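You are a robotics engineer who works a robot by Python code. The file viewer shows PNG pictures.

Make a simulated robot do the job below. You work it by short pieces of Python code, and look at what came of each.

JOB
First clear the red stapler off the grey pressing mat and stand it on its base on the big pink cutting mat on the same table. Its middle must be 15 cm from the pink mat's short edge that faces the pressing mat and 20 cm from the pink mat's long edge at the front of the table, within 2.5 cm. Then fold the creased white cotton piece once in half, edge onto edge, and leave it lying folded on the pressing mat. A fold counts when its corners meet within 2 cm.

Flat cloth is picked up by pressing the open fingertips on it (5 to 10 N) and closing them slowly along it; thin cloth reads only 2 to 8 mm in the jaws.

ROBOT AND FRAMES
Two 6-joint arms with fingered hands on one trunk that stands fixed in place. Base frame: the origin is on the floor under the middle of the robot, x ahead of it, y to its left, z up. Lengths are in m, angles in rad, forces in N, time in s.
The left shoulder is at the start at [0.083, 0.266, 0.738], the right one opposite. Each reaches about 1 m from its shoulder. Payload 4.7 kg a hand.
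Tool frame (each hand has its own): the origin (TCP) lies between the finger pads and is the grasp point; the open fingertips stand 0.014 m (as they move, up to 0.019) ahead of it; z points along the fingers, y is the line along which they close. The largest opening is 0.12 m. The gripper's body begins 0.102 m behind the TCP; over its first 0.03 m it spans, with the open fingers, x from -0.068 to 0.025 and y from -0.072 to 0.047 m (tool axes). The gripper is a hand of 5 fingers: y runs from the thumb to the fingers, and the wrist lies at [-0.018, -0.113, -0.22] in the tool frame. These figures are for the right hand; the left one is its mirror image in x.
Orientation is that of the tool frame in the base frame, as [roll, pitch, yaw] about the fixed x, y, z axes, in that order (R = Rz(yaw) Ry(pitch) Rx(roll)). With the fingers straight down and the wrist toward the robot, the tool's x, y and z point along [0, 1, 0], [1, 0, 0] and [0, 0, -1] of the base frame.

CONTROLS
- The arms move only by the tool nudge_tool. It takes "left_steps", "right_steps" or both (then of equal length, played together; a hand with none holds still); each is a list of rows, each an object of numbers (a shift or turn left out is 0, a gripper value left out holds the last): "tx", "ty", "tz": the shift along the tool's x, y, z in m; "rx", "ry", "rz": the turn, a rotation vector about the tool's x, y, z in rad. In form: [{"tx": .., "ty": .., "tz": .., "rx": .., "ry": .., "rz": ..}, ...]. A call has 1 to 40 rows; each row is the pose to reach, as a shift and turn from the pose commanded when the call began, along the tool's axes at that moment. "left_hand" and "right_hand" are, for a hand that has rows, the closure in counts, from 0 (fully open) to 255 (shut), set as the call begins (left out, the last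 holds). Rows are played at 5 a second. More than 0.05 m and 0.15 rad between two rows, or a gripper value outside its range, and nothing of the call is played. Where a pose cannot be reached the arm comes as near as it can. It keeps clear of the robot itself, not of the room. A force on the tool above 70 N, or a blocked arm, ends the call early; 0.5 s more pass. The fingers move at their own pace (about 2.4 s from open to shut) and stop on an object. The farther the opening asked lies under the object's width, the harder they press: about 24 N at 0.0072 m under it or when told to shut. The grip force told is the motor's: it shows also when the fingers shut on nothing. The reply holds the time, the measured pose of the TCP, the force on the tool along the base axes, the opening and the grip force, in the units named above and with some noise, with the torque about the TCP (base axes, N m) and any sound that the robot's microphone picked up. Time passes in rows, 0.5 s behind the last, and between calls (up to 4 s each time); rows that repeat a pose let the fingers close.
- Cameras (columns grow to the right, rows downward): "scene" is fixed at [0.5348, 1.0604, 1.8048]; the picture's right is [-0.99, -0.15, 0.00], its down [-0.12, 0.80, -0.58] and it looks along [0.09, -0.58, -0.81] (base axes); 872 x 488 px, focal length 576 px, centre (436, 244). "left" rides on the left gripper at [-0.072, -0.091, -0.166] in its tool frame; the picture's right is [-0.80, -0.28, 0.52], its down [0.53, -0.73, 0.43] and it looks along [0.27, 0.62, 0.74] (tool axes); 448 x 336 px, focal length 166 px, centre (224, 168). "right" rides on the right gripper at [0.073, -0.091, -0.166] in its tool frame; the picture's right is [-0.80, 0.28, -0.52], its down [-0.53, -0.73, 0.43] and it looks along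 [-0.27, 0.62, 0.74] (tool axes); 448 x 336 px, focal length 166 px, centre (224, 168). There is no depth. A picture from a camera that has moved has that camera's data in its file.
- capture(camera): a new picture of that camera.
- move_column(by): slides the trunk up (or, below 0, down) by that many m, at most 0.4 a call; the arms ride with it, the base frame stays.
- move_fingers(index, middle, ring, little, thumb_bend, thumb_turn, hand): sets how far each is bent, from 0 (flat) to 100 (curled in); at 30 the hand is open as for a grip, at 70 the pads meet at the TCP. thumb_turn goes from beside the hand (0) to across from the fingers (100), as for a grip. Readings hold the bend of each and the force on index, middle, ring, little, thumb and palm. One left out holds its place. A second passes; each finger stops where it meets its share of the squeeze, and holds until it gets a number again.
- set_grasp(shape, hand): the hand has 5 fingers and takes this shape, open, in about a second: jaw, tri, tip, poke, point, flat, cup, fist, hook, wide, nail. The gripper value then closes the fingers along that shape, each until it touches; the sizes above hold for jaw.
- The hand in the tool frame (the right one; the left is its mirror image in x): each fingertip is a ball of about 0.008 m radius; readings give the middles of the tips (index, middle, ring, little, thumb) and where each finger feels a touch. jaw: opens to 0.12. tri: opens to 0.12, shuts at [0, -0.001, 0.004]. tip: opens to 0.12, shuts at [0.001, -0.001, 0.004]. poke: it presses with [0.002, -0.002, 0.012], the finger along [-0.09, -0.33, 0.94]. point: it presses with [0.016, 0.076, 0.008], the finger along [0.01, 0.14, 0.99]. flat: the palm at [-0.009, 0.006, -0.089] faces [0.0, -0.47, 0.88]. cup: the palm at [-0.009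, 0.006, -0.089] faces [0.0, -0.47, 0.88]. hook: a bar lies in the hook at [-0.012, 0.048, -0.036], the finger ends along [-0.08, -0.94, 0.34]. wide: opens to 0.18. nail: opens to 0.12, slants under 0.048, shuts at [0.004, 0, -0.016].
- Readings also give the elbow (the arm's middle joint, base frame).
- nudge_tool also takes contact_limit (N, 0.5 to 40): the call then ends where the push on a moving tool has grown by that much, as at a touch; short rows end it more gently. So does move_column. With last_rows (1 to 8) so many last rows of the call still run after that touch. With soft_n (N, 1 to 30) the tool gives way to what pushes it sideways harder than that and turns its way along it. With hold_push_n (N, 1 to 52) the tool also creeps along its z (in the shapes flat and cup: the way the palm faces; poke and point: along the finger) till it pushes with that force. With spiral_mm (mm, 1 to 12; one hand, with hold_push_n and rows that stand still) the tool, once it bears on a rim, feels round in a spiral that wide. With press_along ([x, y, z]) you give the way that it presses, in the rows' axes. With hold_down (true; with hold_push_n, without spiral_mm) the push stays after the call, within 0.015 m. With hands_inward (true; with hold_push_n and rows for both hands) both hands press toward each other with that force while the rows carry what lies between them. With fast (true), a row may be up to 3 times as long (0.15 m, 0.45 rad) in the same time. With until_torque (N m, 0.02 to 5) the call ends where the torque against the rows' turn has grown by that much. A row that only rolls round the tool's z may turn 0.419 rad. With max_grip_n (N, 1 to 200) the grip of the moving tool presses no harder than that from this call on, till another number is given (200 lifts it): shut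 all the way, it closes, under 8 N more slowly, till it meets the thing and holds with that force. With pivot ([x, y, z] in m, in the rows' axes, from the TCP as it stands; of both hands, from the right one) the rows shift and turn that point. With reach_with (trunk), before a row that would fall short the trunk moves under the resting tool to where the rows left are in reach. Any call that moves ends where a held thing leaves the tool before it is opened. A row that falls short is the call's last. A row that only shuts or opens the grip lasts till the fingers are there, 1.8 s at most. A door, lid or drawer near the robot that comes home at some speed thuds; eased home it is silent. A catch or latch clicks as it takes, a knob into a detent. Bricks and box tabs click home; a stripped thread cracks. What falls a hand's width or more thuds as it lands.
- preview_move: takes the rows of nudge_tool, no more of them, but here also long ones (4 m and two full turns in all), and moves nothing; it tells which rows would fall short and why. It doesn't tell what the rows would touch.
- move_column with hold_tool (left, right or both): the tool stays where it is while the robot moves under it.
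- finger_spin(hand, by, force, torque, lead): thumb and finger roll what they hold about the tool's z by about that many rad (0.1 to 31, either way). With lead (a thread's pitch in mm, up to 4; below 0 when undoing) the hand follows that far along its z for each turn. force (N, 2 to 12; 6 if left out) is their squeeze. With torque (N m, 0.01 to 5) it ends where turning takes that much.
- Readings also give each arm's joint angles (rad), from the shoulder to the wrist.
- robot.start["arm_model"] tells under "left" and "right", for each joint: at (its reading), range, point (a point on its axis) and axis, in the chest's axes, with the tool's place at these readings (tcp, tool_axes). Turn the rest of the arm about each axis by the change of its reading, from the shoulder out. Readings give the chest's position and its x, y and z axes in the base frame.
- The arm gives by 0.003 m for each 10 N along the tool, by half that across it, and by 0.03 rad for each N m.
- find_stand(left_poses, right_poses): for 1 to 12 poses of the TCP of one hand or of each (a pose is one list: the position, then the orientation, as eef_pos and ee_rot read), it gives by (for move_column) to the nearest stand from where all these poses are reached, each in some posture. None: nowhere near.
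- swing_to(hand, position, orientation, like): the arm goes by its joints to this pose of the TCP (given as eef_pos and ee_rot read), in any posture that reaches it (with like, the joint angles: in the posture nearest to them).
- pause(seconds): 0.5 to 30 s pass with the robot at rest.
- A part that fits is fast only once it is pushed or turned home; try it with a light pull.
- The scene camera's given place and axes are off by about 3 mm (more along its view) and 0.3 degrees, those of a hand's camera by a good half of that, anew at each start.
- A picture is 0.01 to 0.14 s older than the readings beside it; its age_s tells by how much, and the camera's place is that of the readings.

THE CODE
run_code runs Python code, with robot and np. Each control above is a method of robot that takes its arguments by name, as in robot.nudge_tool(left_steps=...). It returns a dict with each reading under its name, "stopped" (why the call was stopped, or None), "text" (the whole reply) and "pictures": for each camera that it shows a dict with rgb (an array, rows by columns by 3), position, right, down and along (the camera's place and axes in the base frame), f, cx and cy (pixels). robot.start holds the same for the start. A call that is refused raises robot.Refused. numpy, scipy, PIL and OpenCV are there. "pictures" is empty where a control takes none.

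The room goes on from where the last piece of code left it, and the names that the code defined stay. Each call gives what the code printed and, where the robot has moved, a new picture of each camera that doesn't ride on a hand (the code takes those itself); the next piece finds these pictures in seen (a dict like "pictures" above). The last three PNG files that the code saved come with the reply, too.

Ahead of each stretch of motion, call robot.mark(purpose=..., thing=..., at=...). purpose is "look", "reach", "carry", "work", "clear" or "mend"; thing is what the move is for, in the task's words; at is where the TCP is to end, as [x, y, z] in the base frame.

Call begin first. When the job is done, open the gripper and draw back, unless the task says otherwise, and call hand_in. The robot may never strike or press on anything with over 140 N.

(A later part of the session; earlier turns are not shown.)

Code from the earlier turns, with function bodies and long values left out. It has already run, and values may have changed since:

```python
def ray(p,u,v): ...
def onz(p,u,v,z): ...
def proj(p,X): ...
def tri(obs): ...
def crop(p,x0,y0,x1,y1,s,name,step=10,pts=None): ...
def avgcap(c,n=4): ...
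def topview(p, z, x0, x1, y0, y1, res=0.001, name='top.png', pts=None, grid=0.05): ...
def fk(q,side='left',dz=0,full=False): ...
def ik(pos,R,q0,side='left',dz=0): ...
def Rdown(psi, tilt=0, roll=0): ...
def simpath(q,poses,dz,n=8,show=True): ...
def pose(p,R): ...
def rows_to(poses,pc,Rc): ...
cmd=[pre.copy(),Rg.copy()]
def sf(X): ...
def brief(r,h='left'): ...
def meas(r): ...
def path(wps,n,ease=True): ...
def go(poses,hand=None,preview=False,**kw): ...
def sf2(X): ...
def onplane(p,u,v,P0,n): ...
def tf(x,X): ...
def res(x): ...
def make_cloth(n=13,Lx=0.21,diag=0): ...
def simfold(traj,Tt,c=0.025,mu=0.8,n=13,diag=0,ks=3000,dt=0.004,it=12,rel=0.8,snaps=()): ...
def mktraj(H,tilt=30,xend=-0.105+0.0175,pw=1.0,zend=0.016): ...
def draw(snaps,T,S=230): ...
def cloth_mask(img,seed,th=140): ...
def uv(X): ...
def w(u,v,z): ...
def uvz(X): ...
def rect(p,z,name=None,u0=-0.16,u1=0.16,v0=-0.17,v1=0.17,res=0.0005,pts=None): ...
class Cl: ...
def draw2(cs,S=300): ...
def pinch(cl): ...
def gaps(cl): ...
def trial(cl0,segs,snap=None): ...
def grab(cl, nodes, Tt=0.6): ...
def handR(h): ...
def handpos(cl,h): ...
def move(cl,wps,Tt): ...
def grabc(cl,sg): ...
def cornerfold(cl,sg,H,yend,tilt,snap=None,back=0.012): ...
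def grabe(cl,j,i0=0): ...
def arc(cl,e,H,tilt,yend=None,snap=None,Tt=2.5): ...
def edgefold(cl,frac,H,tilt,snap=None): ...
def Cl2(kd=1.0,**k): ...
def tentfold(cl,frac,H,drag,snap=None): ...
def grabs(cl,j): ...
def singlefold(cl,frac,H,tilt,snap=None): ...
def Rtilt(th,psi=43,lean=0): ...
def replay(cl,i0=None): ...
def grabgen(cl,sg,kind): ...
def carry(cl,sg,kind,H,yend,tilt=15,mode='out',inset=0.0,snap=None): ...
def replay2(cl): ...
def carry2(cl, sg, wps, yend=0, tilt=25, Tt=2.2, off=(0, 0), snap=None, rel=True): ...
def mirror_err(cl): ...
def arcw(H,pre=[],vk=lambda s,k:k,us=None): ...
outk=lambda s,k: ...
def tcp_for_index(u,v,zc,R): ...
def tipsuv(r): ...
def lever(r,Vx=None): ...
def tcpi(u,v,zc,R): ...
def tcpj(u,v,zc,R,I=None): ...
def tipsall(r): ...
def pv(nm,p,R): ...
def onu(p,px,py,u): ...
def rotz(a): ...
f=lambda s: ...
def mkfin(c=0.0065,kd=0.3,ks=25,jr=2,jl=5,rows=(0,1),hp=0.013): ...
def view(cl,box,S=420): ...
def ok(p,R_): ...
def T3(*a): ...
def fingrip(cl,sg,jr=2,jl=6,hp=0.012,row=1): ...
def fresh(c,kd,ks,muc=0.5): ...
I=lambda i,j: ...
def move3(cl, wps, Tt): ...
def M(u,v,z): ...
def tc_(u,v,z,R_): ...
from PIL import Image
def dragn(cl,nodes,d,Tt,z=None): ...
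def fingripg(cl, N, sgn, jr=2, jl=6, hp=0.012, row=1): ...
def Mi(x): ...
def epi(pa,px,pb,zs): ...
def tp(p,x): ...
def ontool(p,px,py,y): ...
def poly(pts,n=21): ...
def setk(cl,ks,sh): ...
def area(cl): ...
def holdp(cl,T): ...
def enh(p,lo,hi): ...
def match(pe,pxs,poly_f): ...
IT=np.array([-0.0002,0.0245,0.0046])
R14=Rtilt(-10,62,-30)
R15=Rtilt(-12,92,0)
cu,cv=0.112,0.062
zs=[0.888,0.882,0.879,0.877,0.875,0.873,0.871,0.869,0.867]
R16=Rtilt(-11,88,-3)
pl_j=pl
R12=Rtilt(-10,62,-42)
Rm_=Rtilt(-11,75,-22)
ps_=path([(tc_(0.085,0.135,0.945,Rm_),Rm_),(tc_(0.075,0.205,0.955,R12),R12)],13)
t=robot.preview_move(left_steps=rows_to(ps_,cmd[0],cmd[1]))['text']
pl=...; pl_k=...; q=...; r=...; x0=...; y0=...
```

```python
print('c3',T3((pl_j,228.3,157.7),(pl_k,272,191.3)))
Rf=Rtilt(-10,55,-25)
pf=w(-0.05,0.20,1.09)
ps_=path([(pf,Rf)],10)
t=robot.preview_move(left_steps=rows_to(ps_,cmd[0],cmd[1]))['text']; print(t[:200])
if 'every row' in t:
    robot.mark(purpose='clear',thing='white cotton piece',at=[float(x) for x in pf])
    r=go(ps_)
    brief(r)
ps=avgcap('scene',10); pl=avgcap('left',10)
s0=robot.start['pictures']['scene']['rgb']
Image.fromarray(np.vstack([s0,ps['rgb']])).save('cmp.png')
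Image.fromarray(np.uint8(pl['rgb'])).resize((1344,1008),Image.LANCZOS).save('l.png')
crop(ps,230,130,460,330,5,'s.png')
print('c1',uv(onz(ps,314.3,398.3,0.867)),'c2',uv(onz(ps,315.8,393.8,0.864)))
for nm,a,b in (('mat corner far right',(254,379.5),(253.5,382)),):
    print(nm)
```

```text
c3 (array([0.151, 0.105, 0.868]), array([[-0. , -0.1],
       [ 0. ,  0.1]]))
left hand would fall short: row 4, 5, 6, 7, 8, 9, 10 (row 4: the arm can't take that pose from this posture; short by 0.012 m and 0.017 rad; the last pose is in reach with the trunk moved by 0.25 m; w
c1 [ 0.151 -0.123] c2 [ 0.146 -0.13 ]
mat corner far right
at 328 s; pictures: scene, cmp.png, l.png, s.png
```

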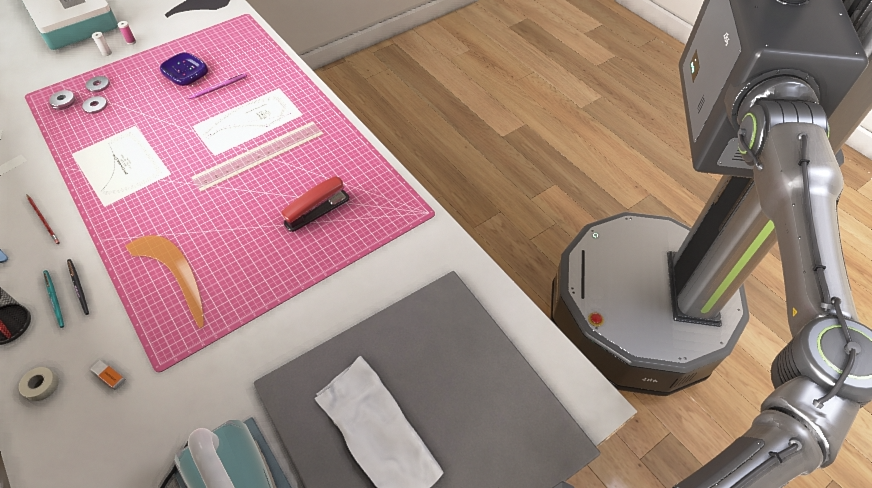

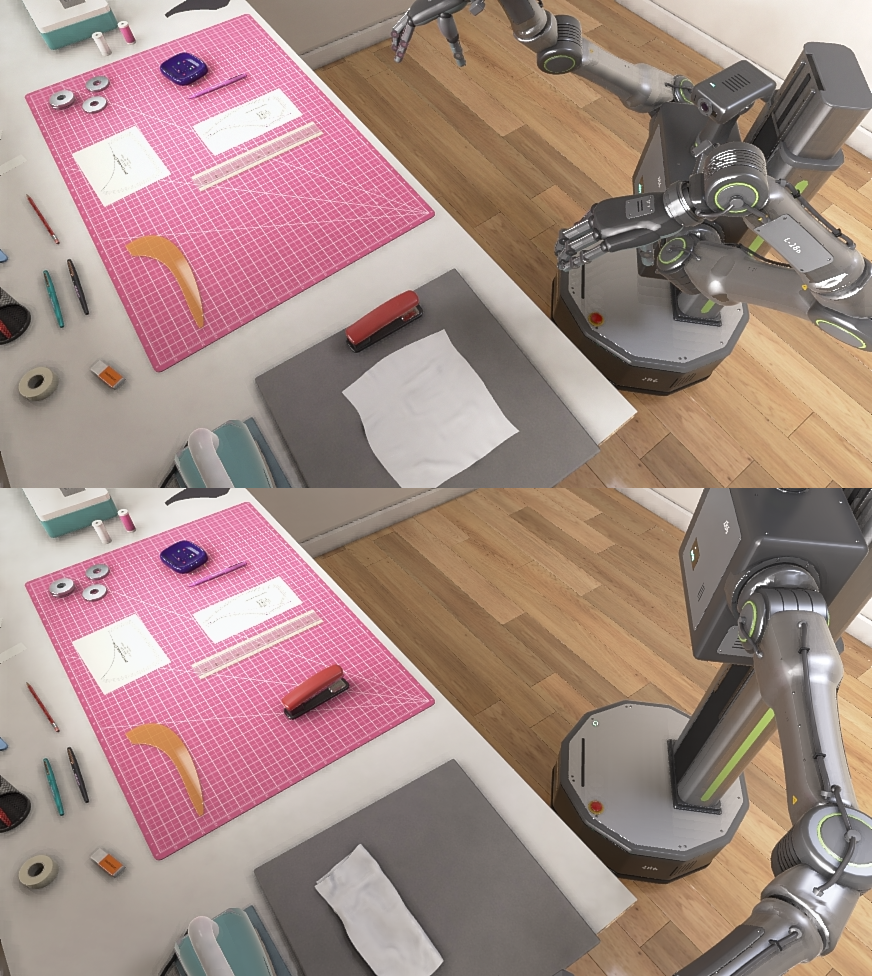

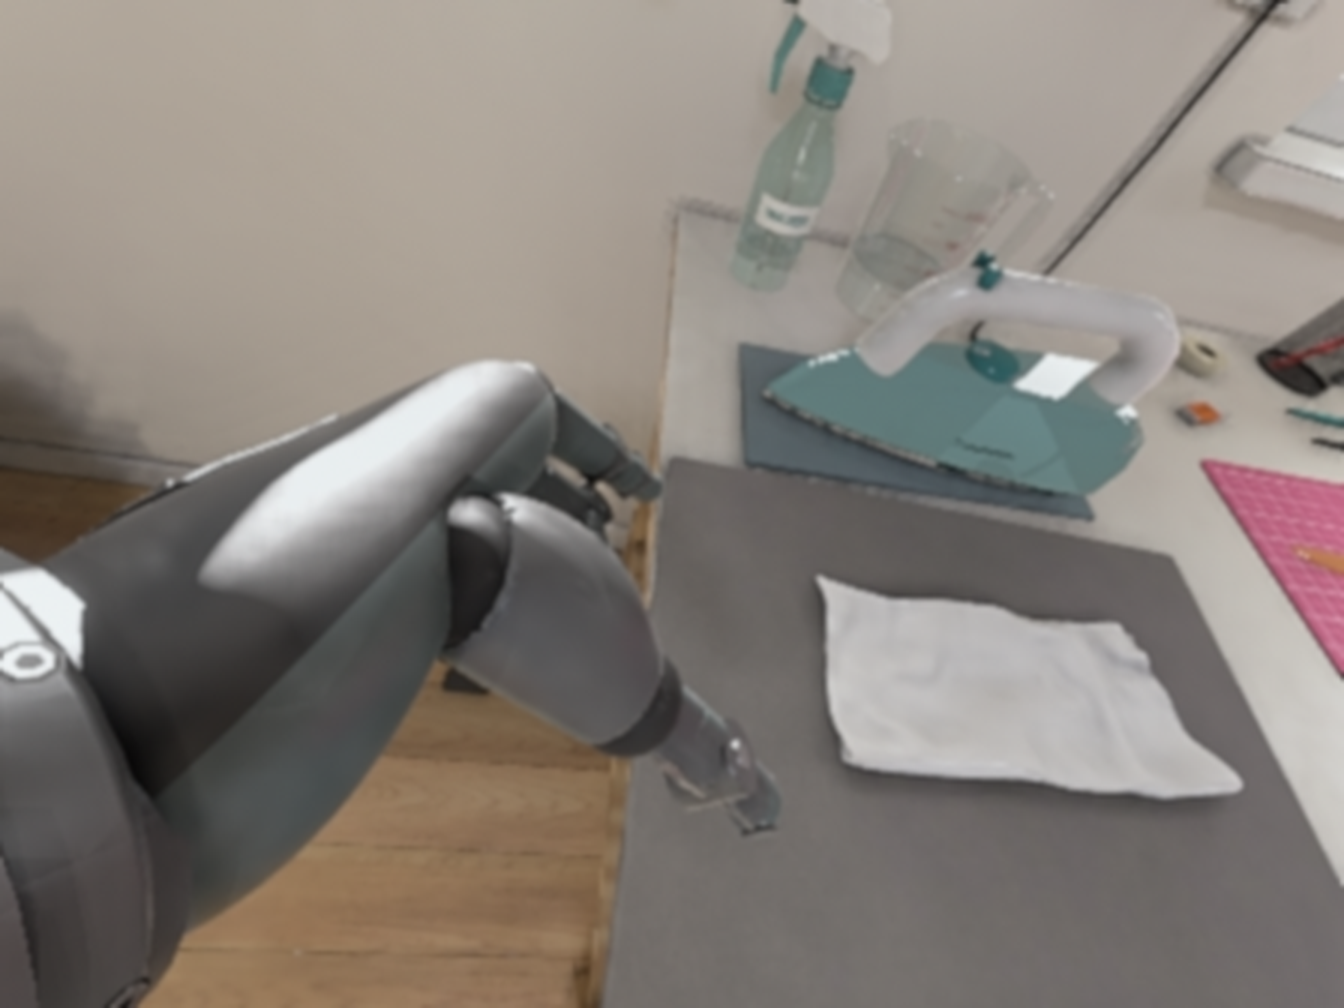

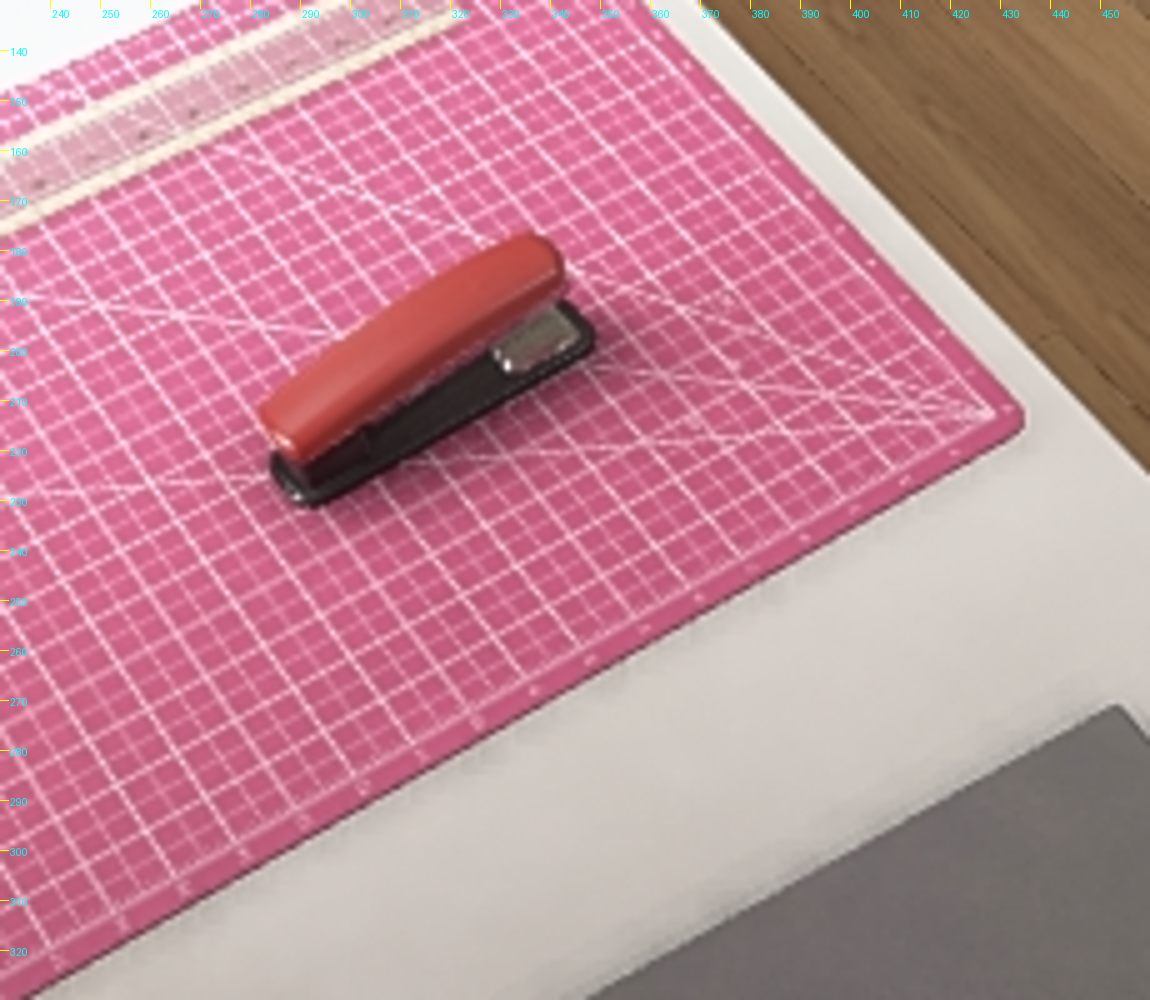

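```python
done=False
for pf,Rf in [(w(0.03,0.21,1.08),Rtilt(15,62,-35)),(w(0.05,0.22,1.07),Rtilt(10,62,-42)),(w(0.075,0.22,1.06),Rtilt(5,62,-42)),(w(0.075,0.23,1.04),Rtilt(0,62,-45))]:
    ps_=path([(pf,Rf)],8)
    t=robot.preview_move(left_steps=rows_to(ps_,cmd[0],cmd[1]))['text']; print(t[:120])
    if 'every row' in t:
        robot.mark(purpose='clear',thing='white cotton piece',at=[float(x) for x in pf])
        r=go(ps_); brief(r); print(tipsall(r)); done=True; break
ps=avgcap('scene',8); pl=avgcap('left',10)
Image.fromarray(np.uint8(pl['rgb'])).resize((1344,1008),Image.LANCZOS).save('l.png')
crop(ps,280,330,480,488,6,'s.png')
a=onz(ps,255.5,377.5,0.8615); b=onz(ps,253.8,381.8,0.8615); print('mat shift',np.linalg.norm(a-b))
```

```text
left hand would fall short: row 4, 5, 6, 7, 8 (row 4: joint 4 at its end (1 is at the shoulder); short by 0.024 m and 0.
left hand would fall short: row 4, 5, 6, 7, 8 (row 4: joint 4 at its end (1 is at the shoulder); short by 0.01 m and 0.0
left hand would fall short: row 6, 7, 8 (row 6: joint 4 at its end (1 is at the shoulder); short by 0.013 m and 0.035 ra
every row is in reach
left fingertips at the last pose, as now bent (base frame): [[0.528, 1.005, 1.037], [0.451, 0.964,
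t 330.1 stopped None
   eef_pos [0.4969, 0.9502, 1.0393]
   ee_rot [-3.129, 0.785, 2.661]
   ft_force [-0.3, -0.2, -0.1]
   wrist_torque [-0.03, -0.01, 0.03]
   opening 0.1177
   finger_force 0.0
   bend [30.0, 93.0, 95.0, 96.0, 25.0, 97.0]
   finger forces [0.1, 0.0, 0.1, 0.0, 0.0, 0.0]
   fingertips [[0.0001, 0.0682, 0.0027], [0.0109, -0.0049, -0.0568], [0.0294, -0.008, -0.0657], [0.0434, -0.0102, -0.0733], [0.0003, -0.0688, 0.0015]]
   joint angles [-0.497, 1.843, 0.0, 0.932, 2.824, -0.574, 0.12]
  > left joints allow a turn about the tool's z of: [0.0, 0.0]
[[0.144 0.252 1.037]
 [0.059 0.275 1.072]
 [0.05  0.293 1.065]
 [0.043 0.306 1.061]
 [0.014 0.208 1.039]]
mat shift 0.007956813397521573
at 330 s; pictures: scene, l.png, s.png
```

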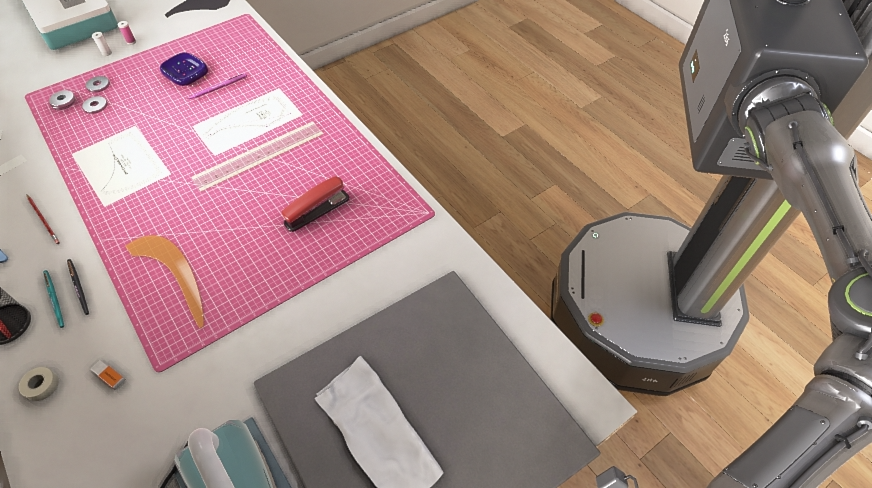

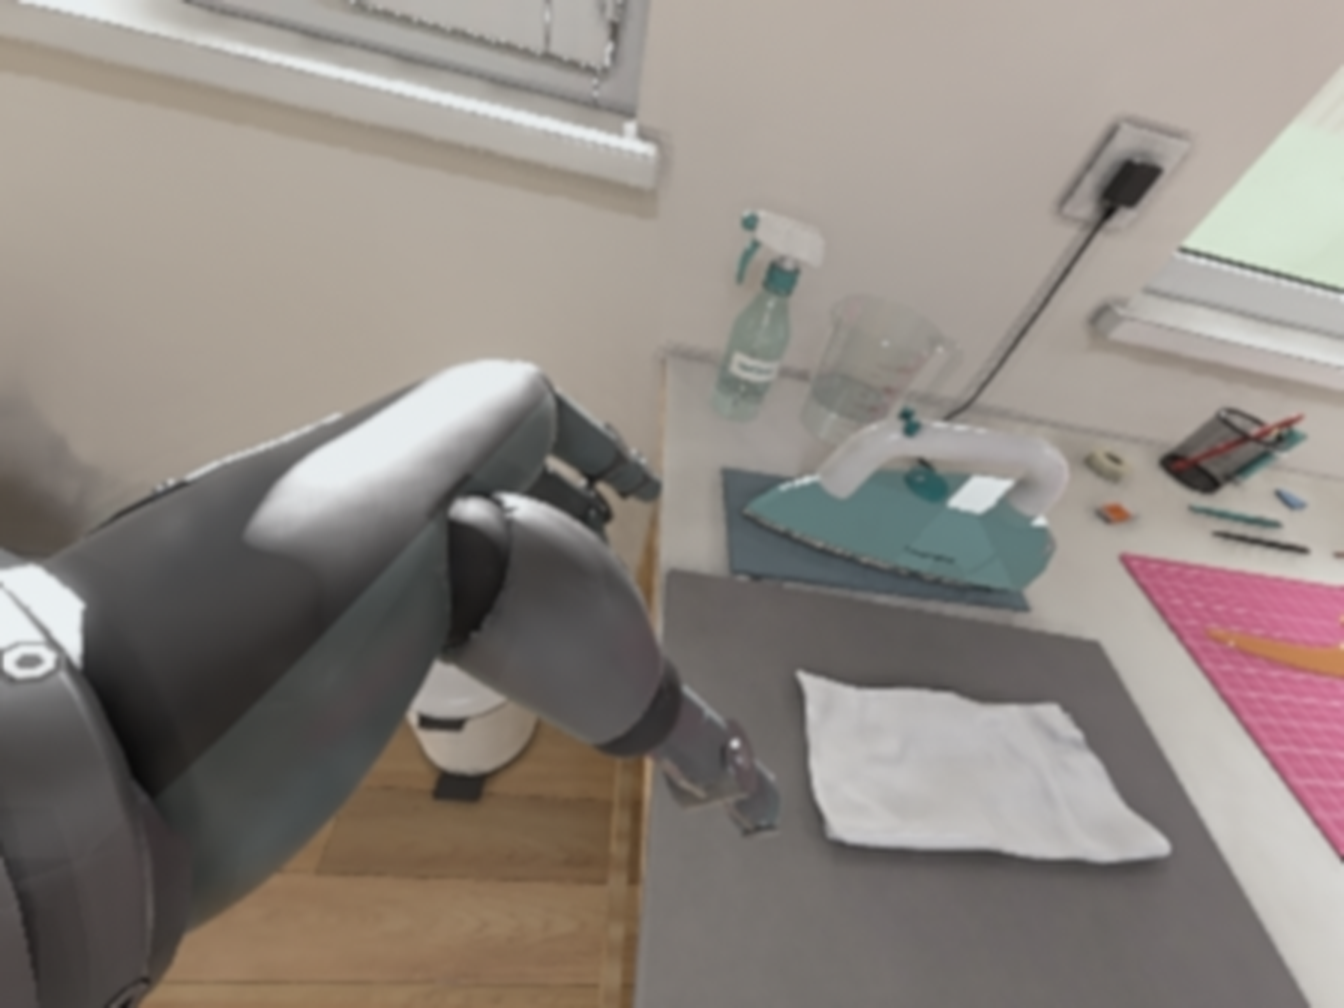

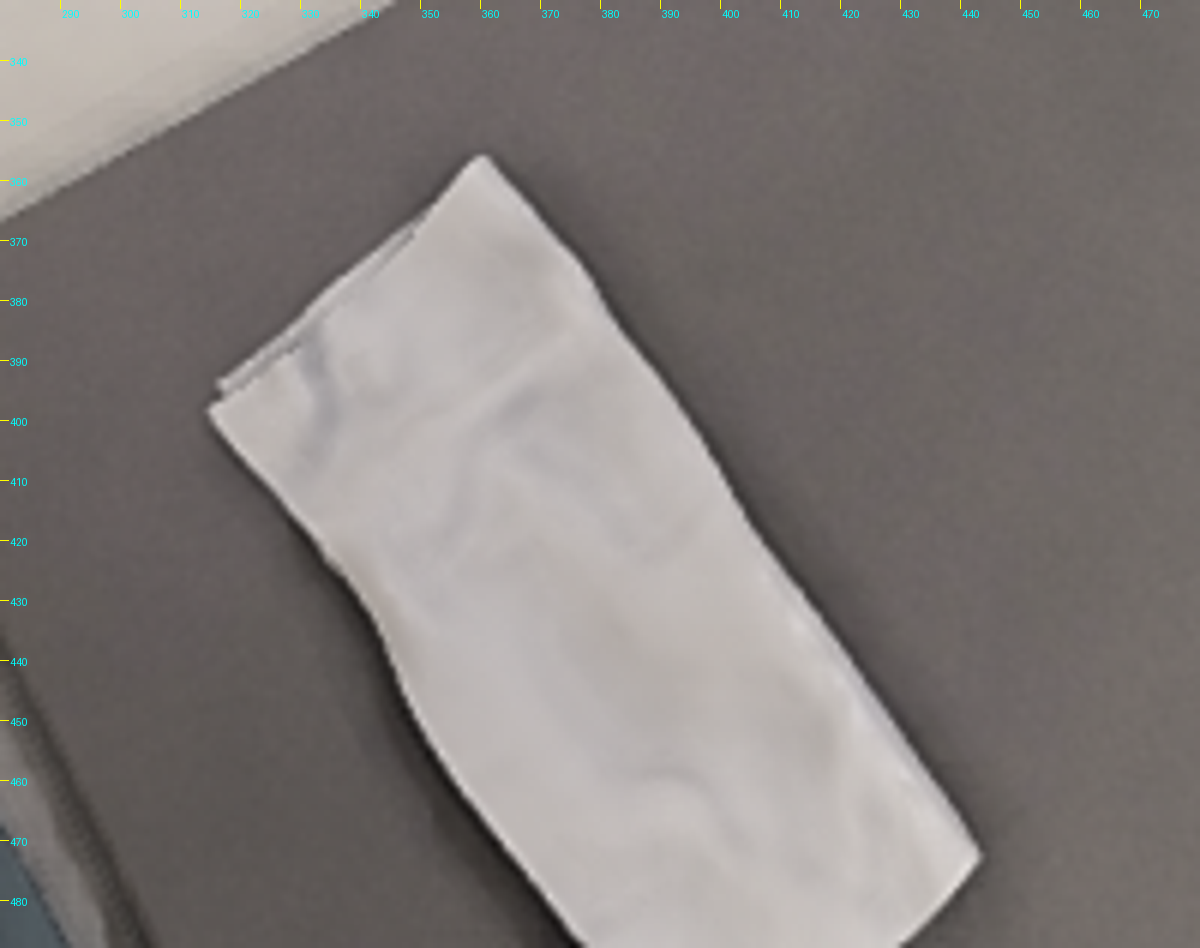

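Request:
hand_in()

```text
Handed in.
```

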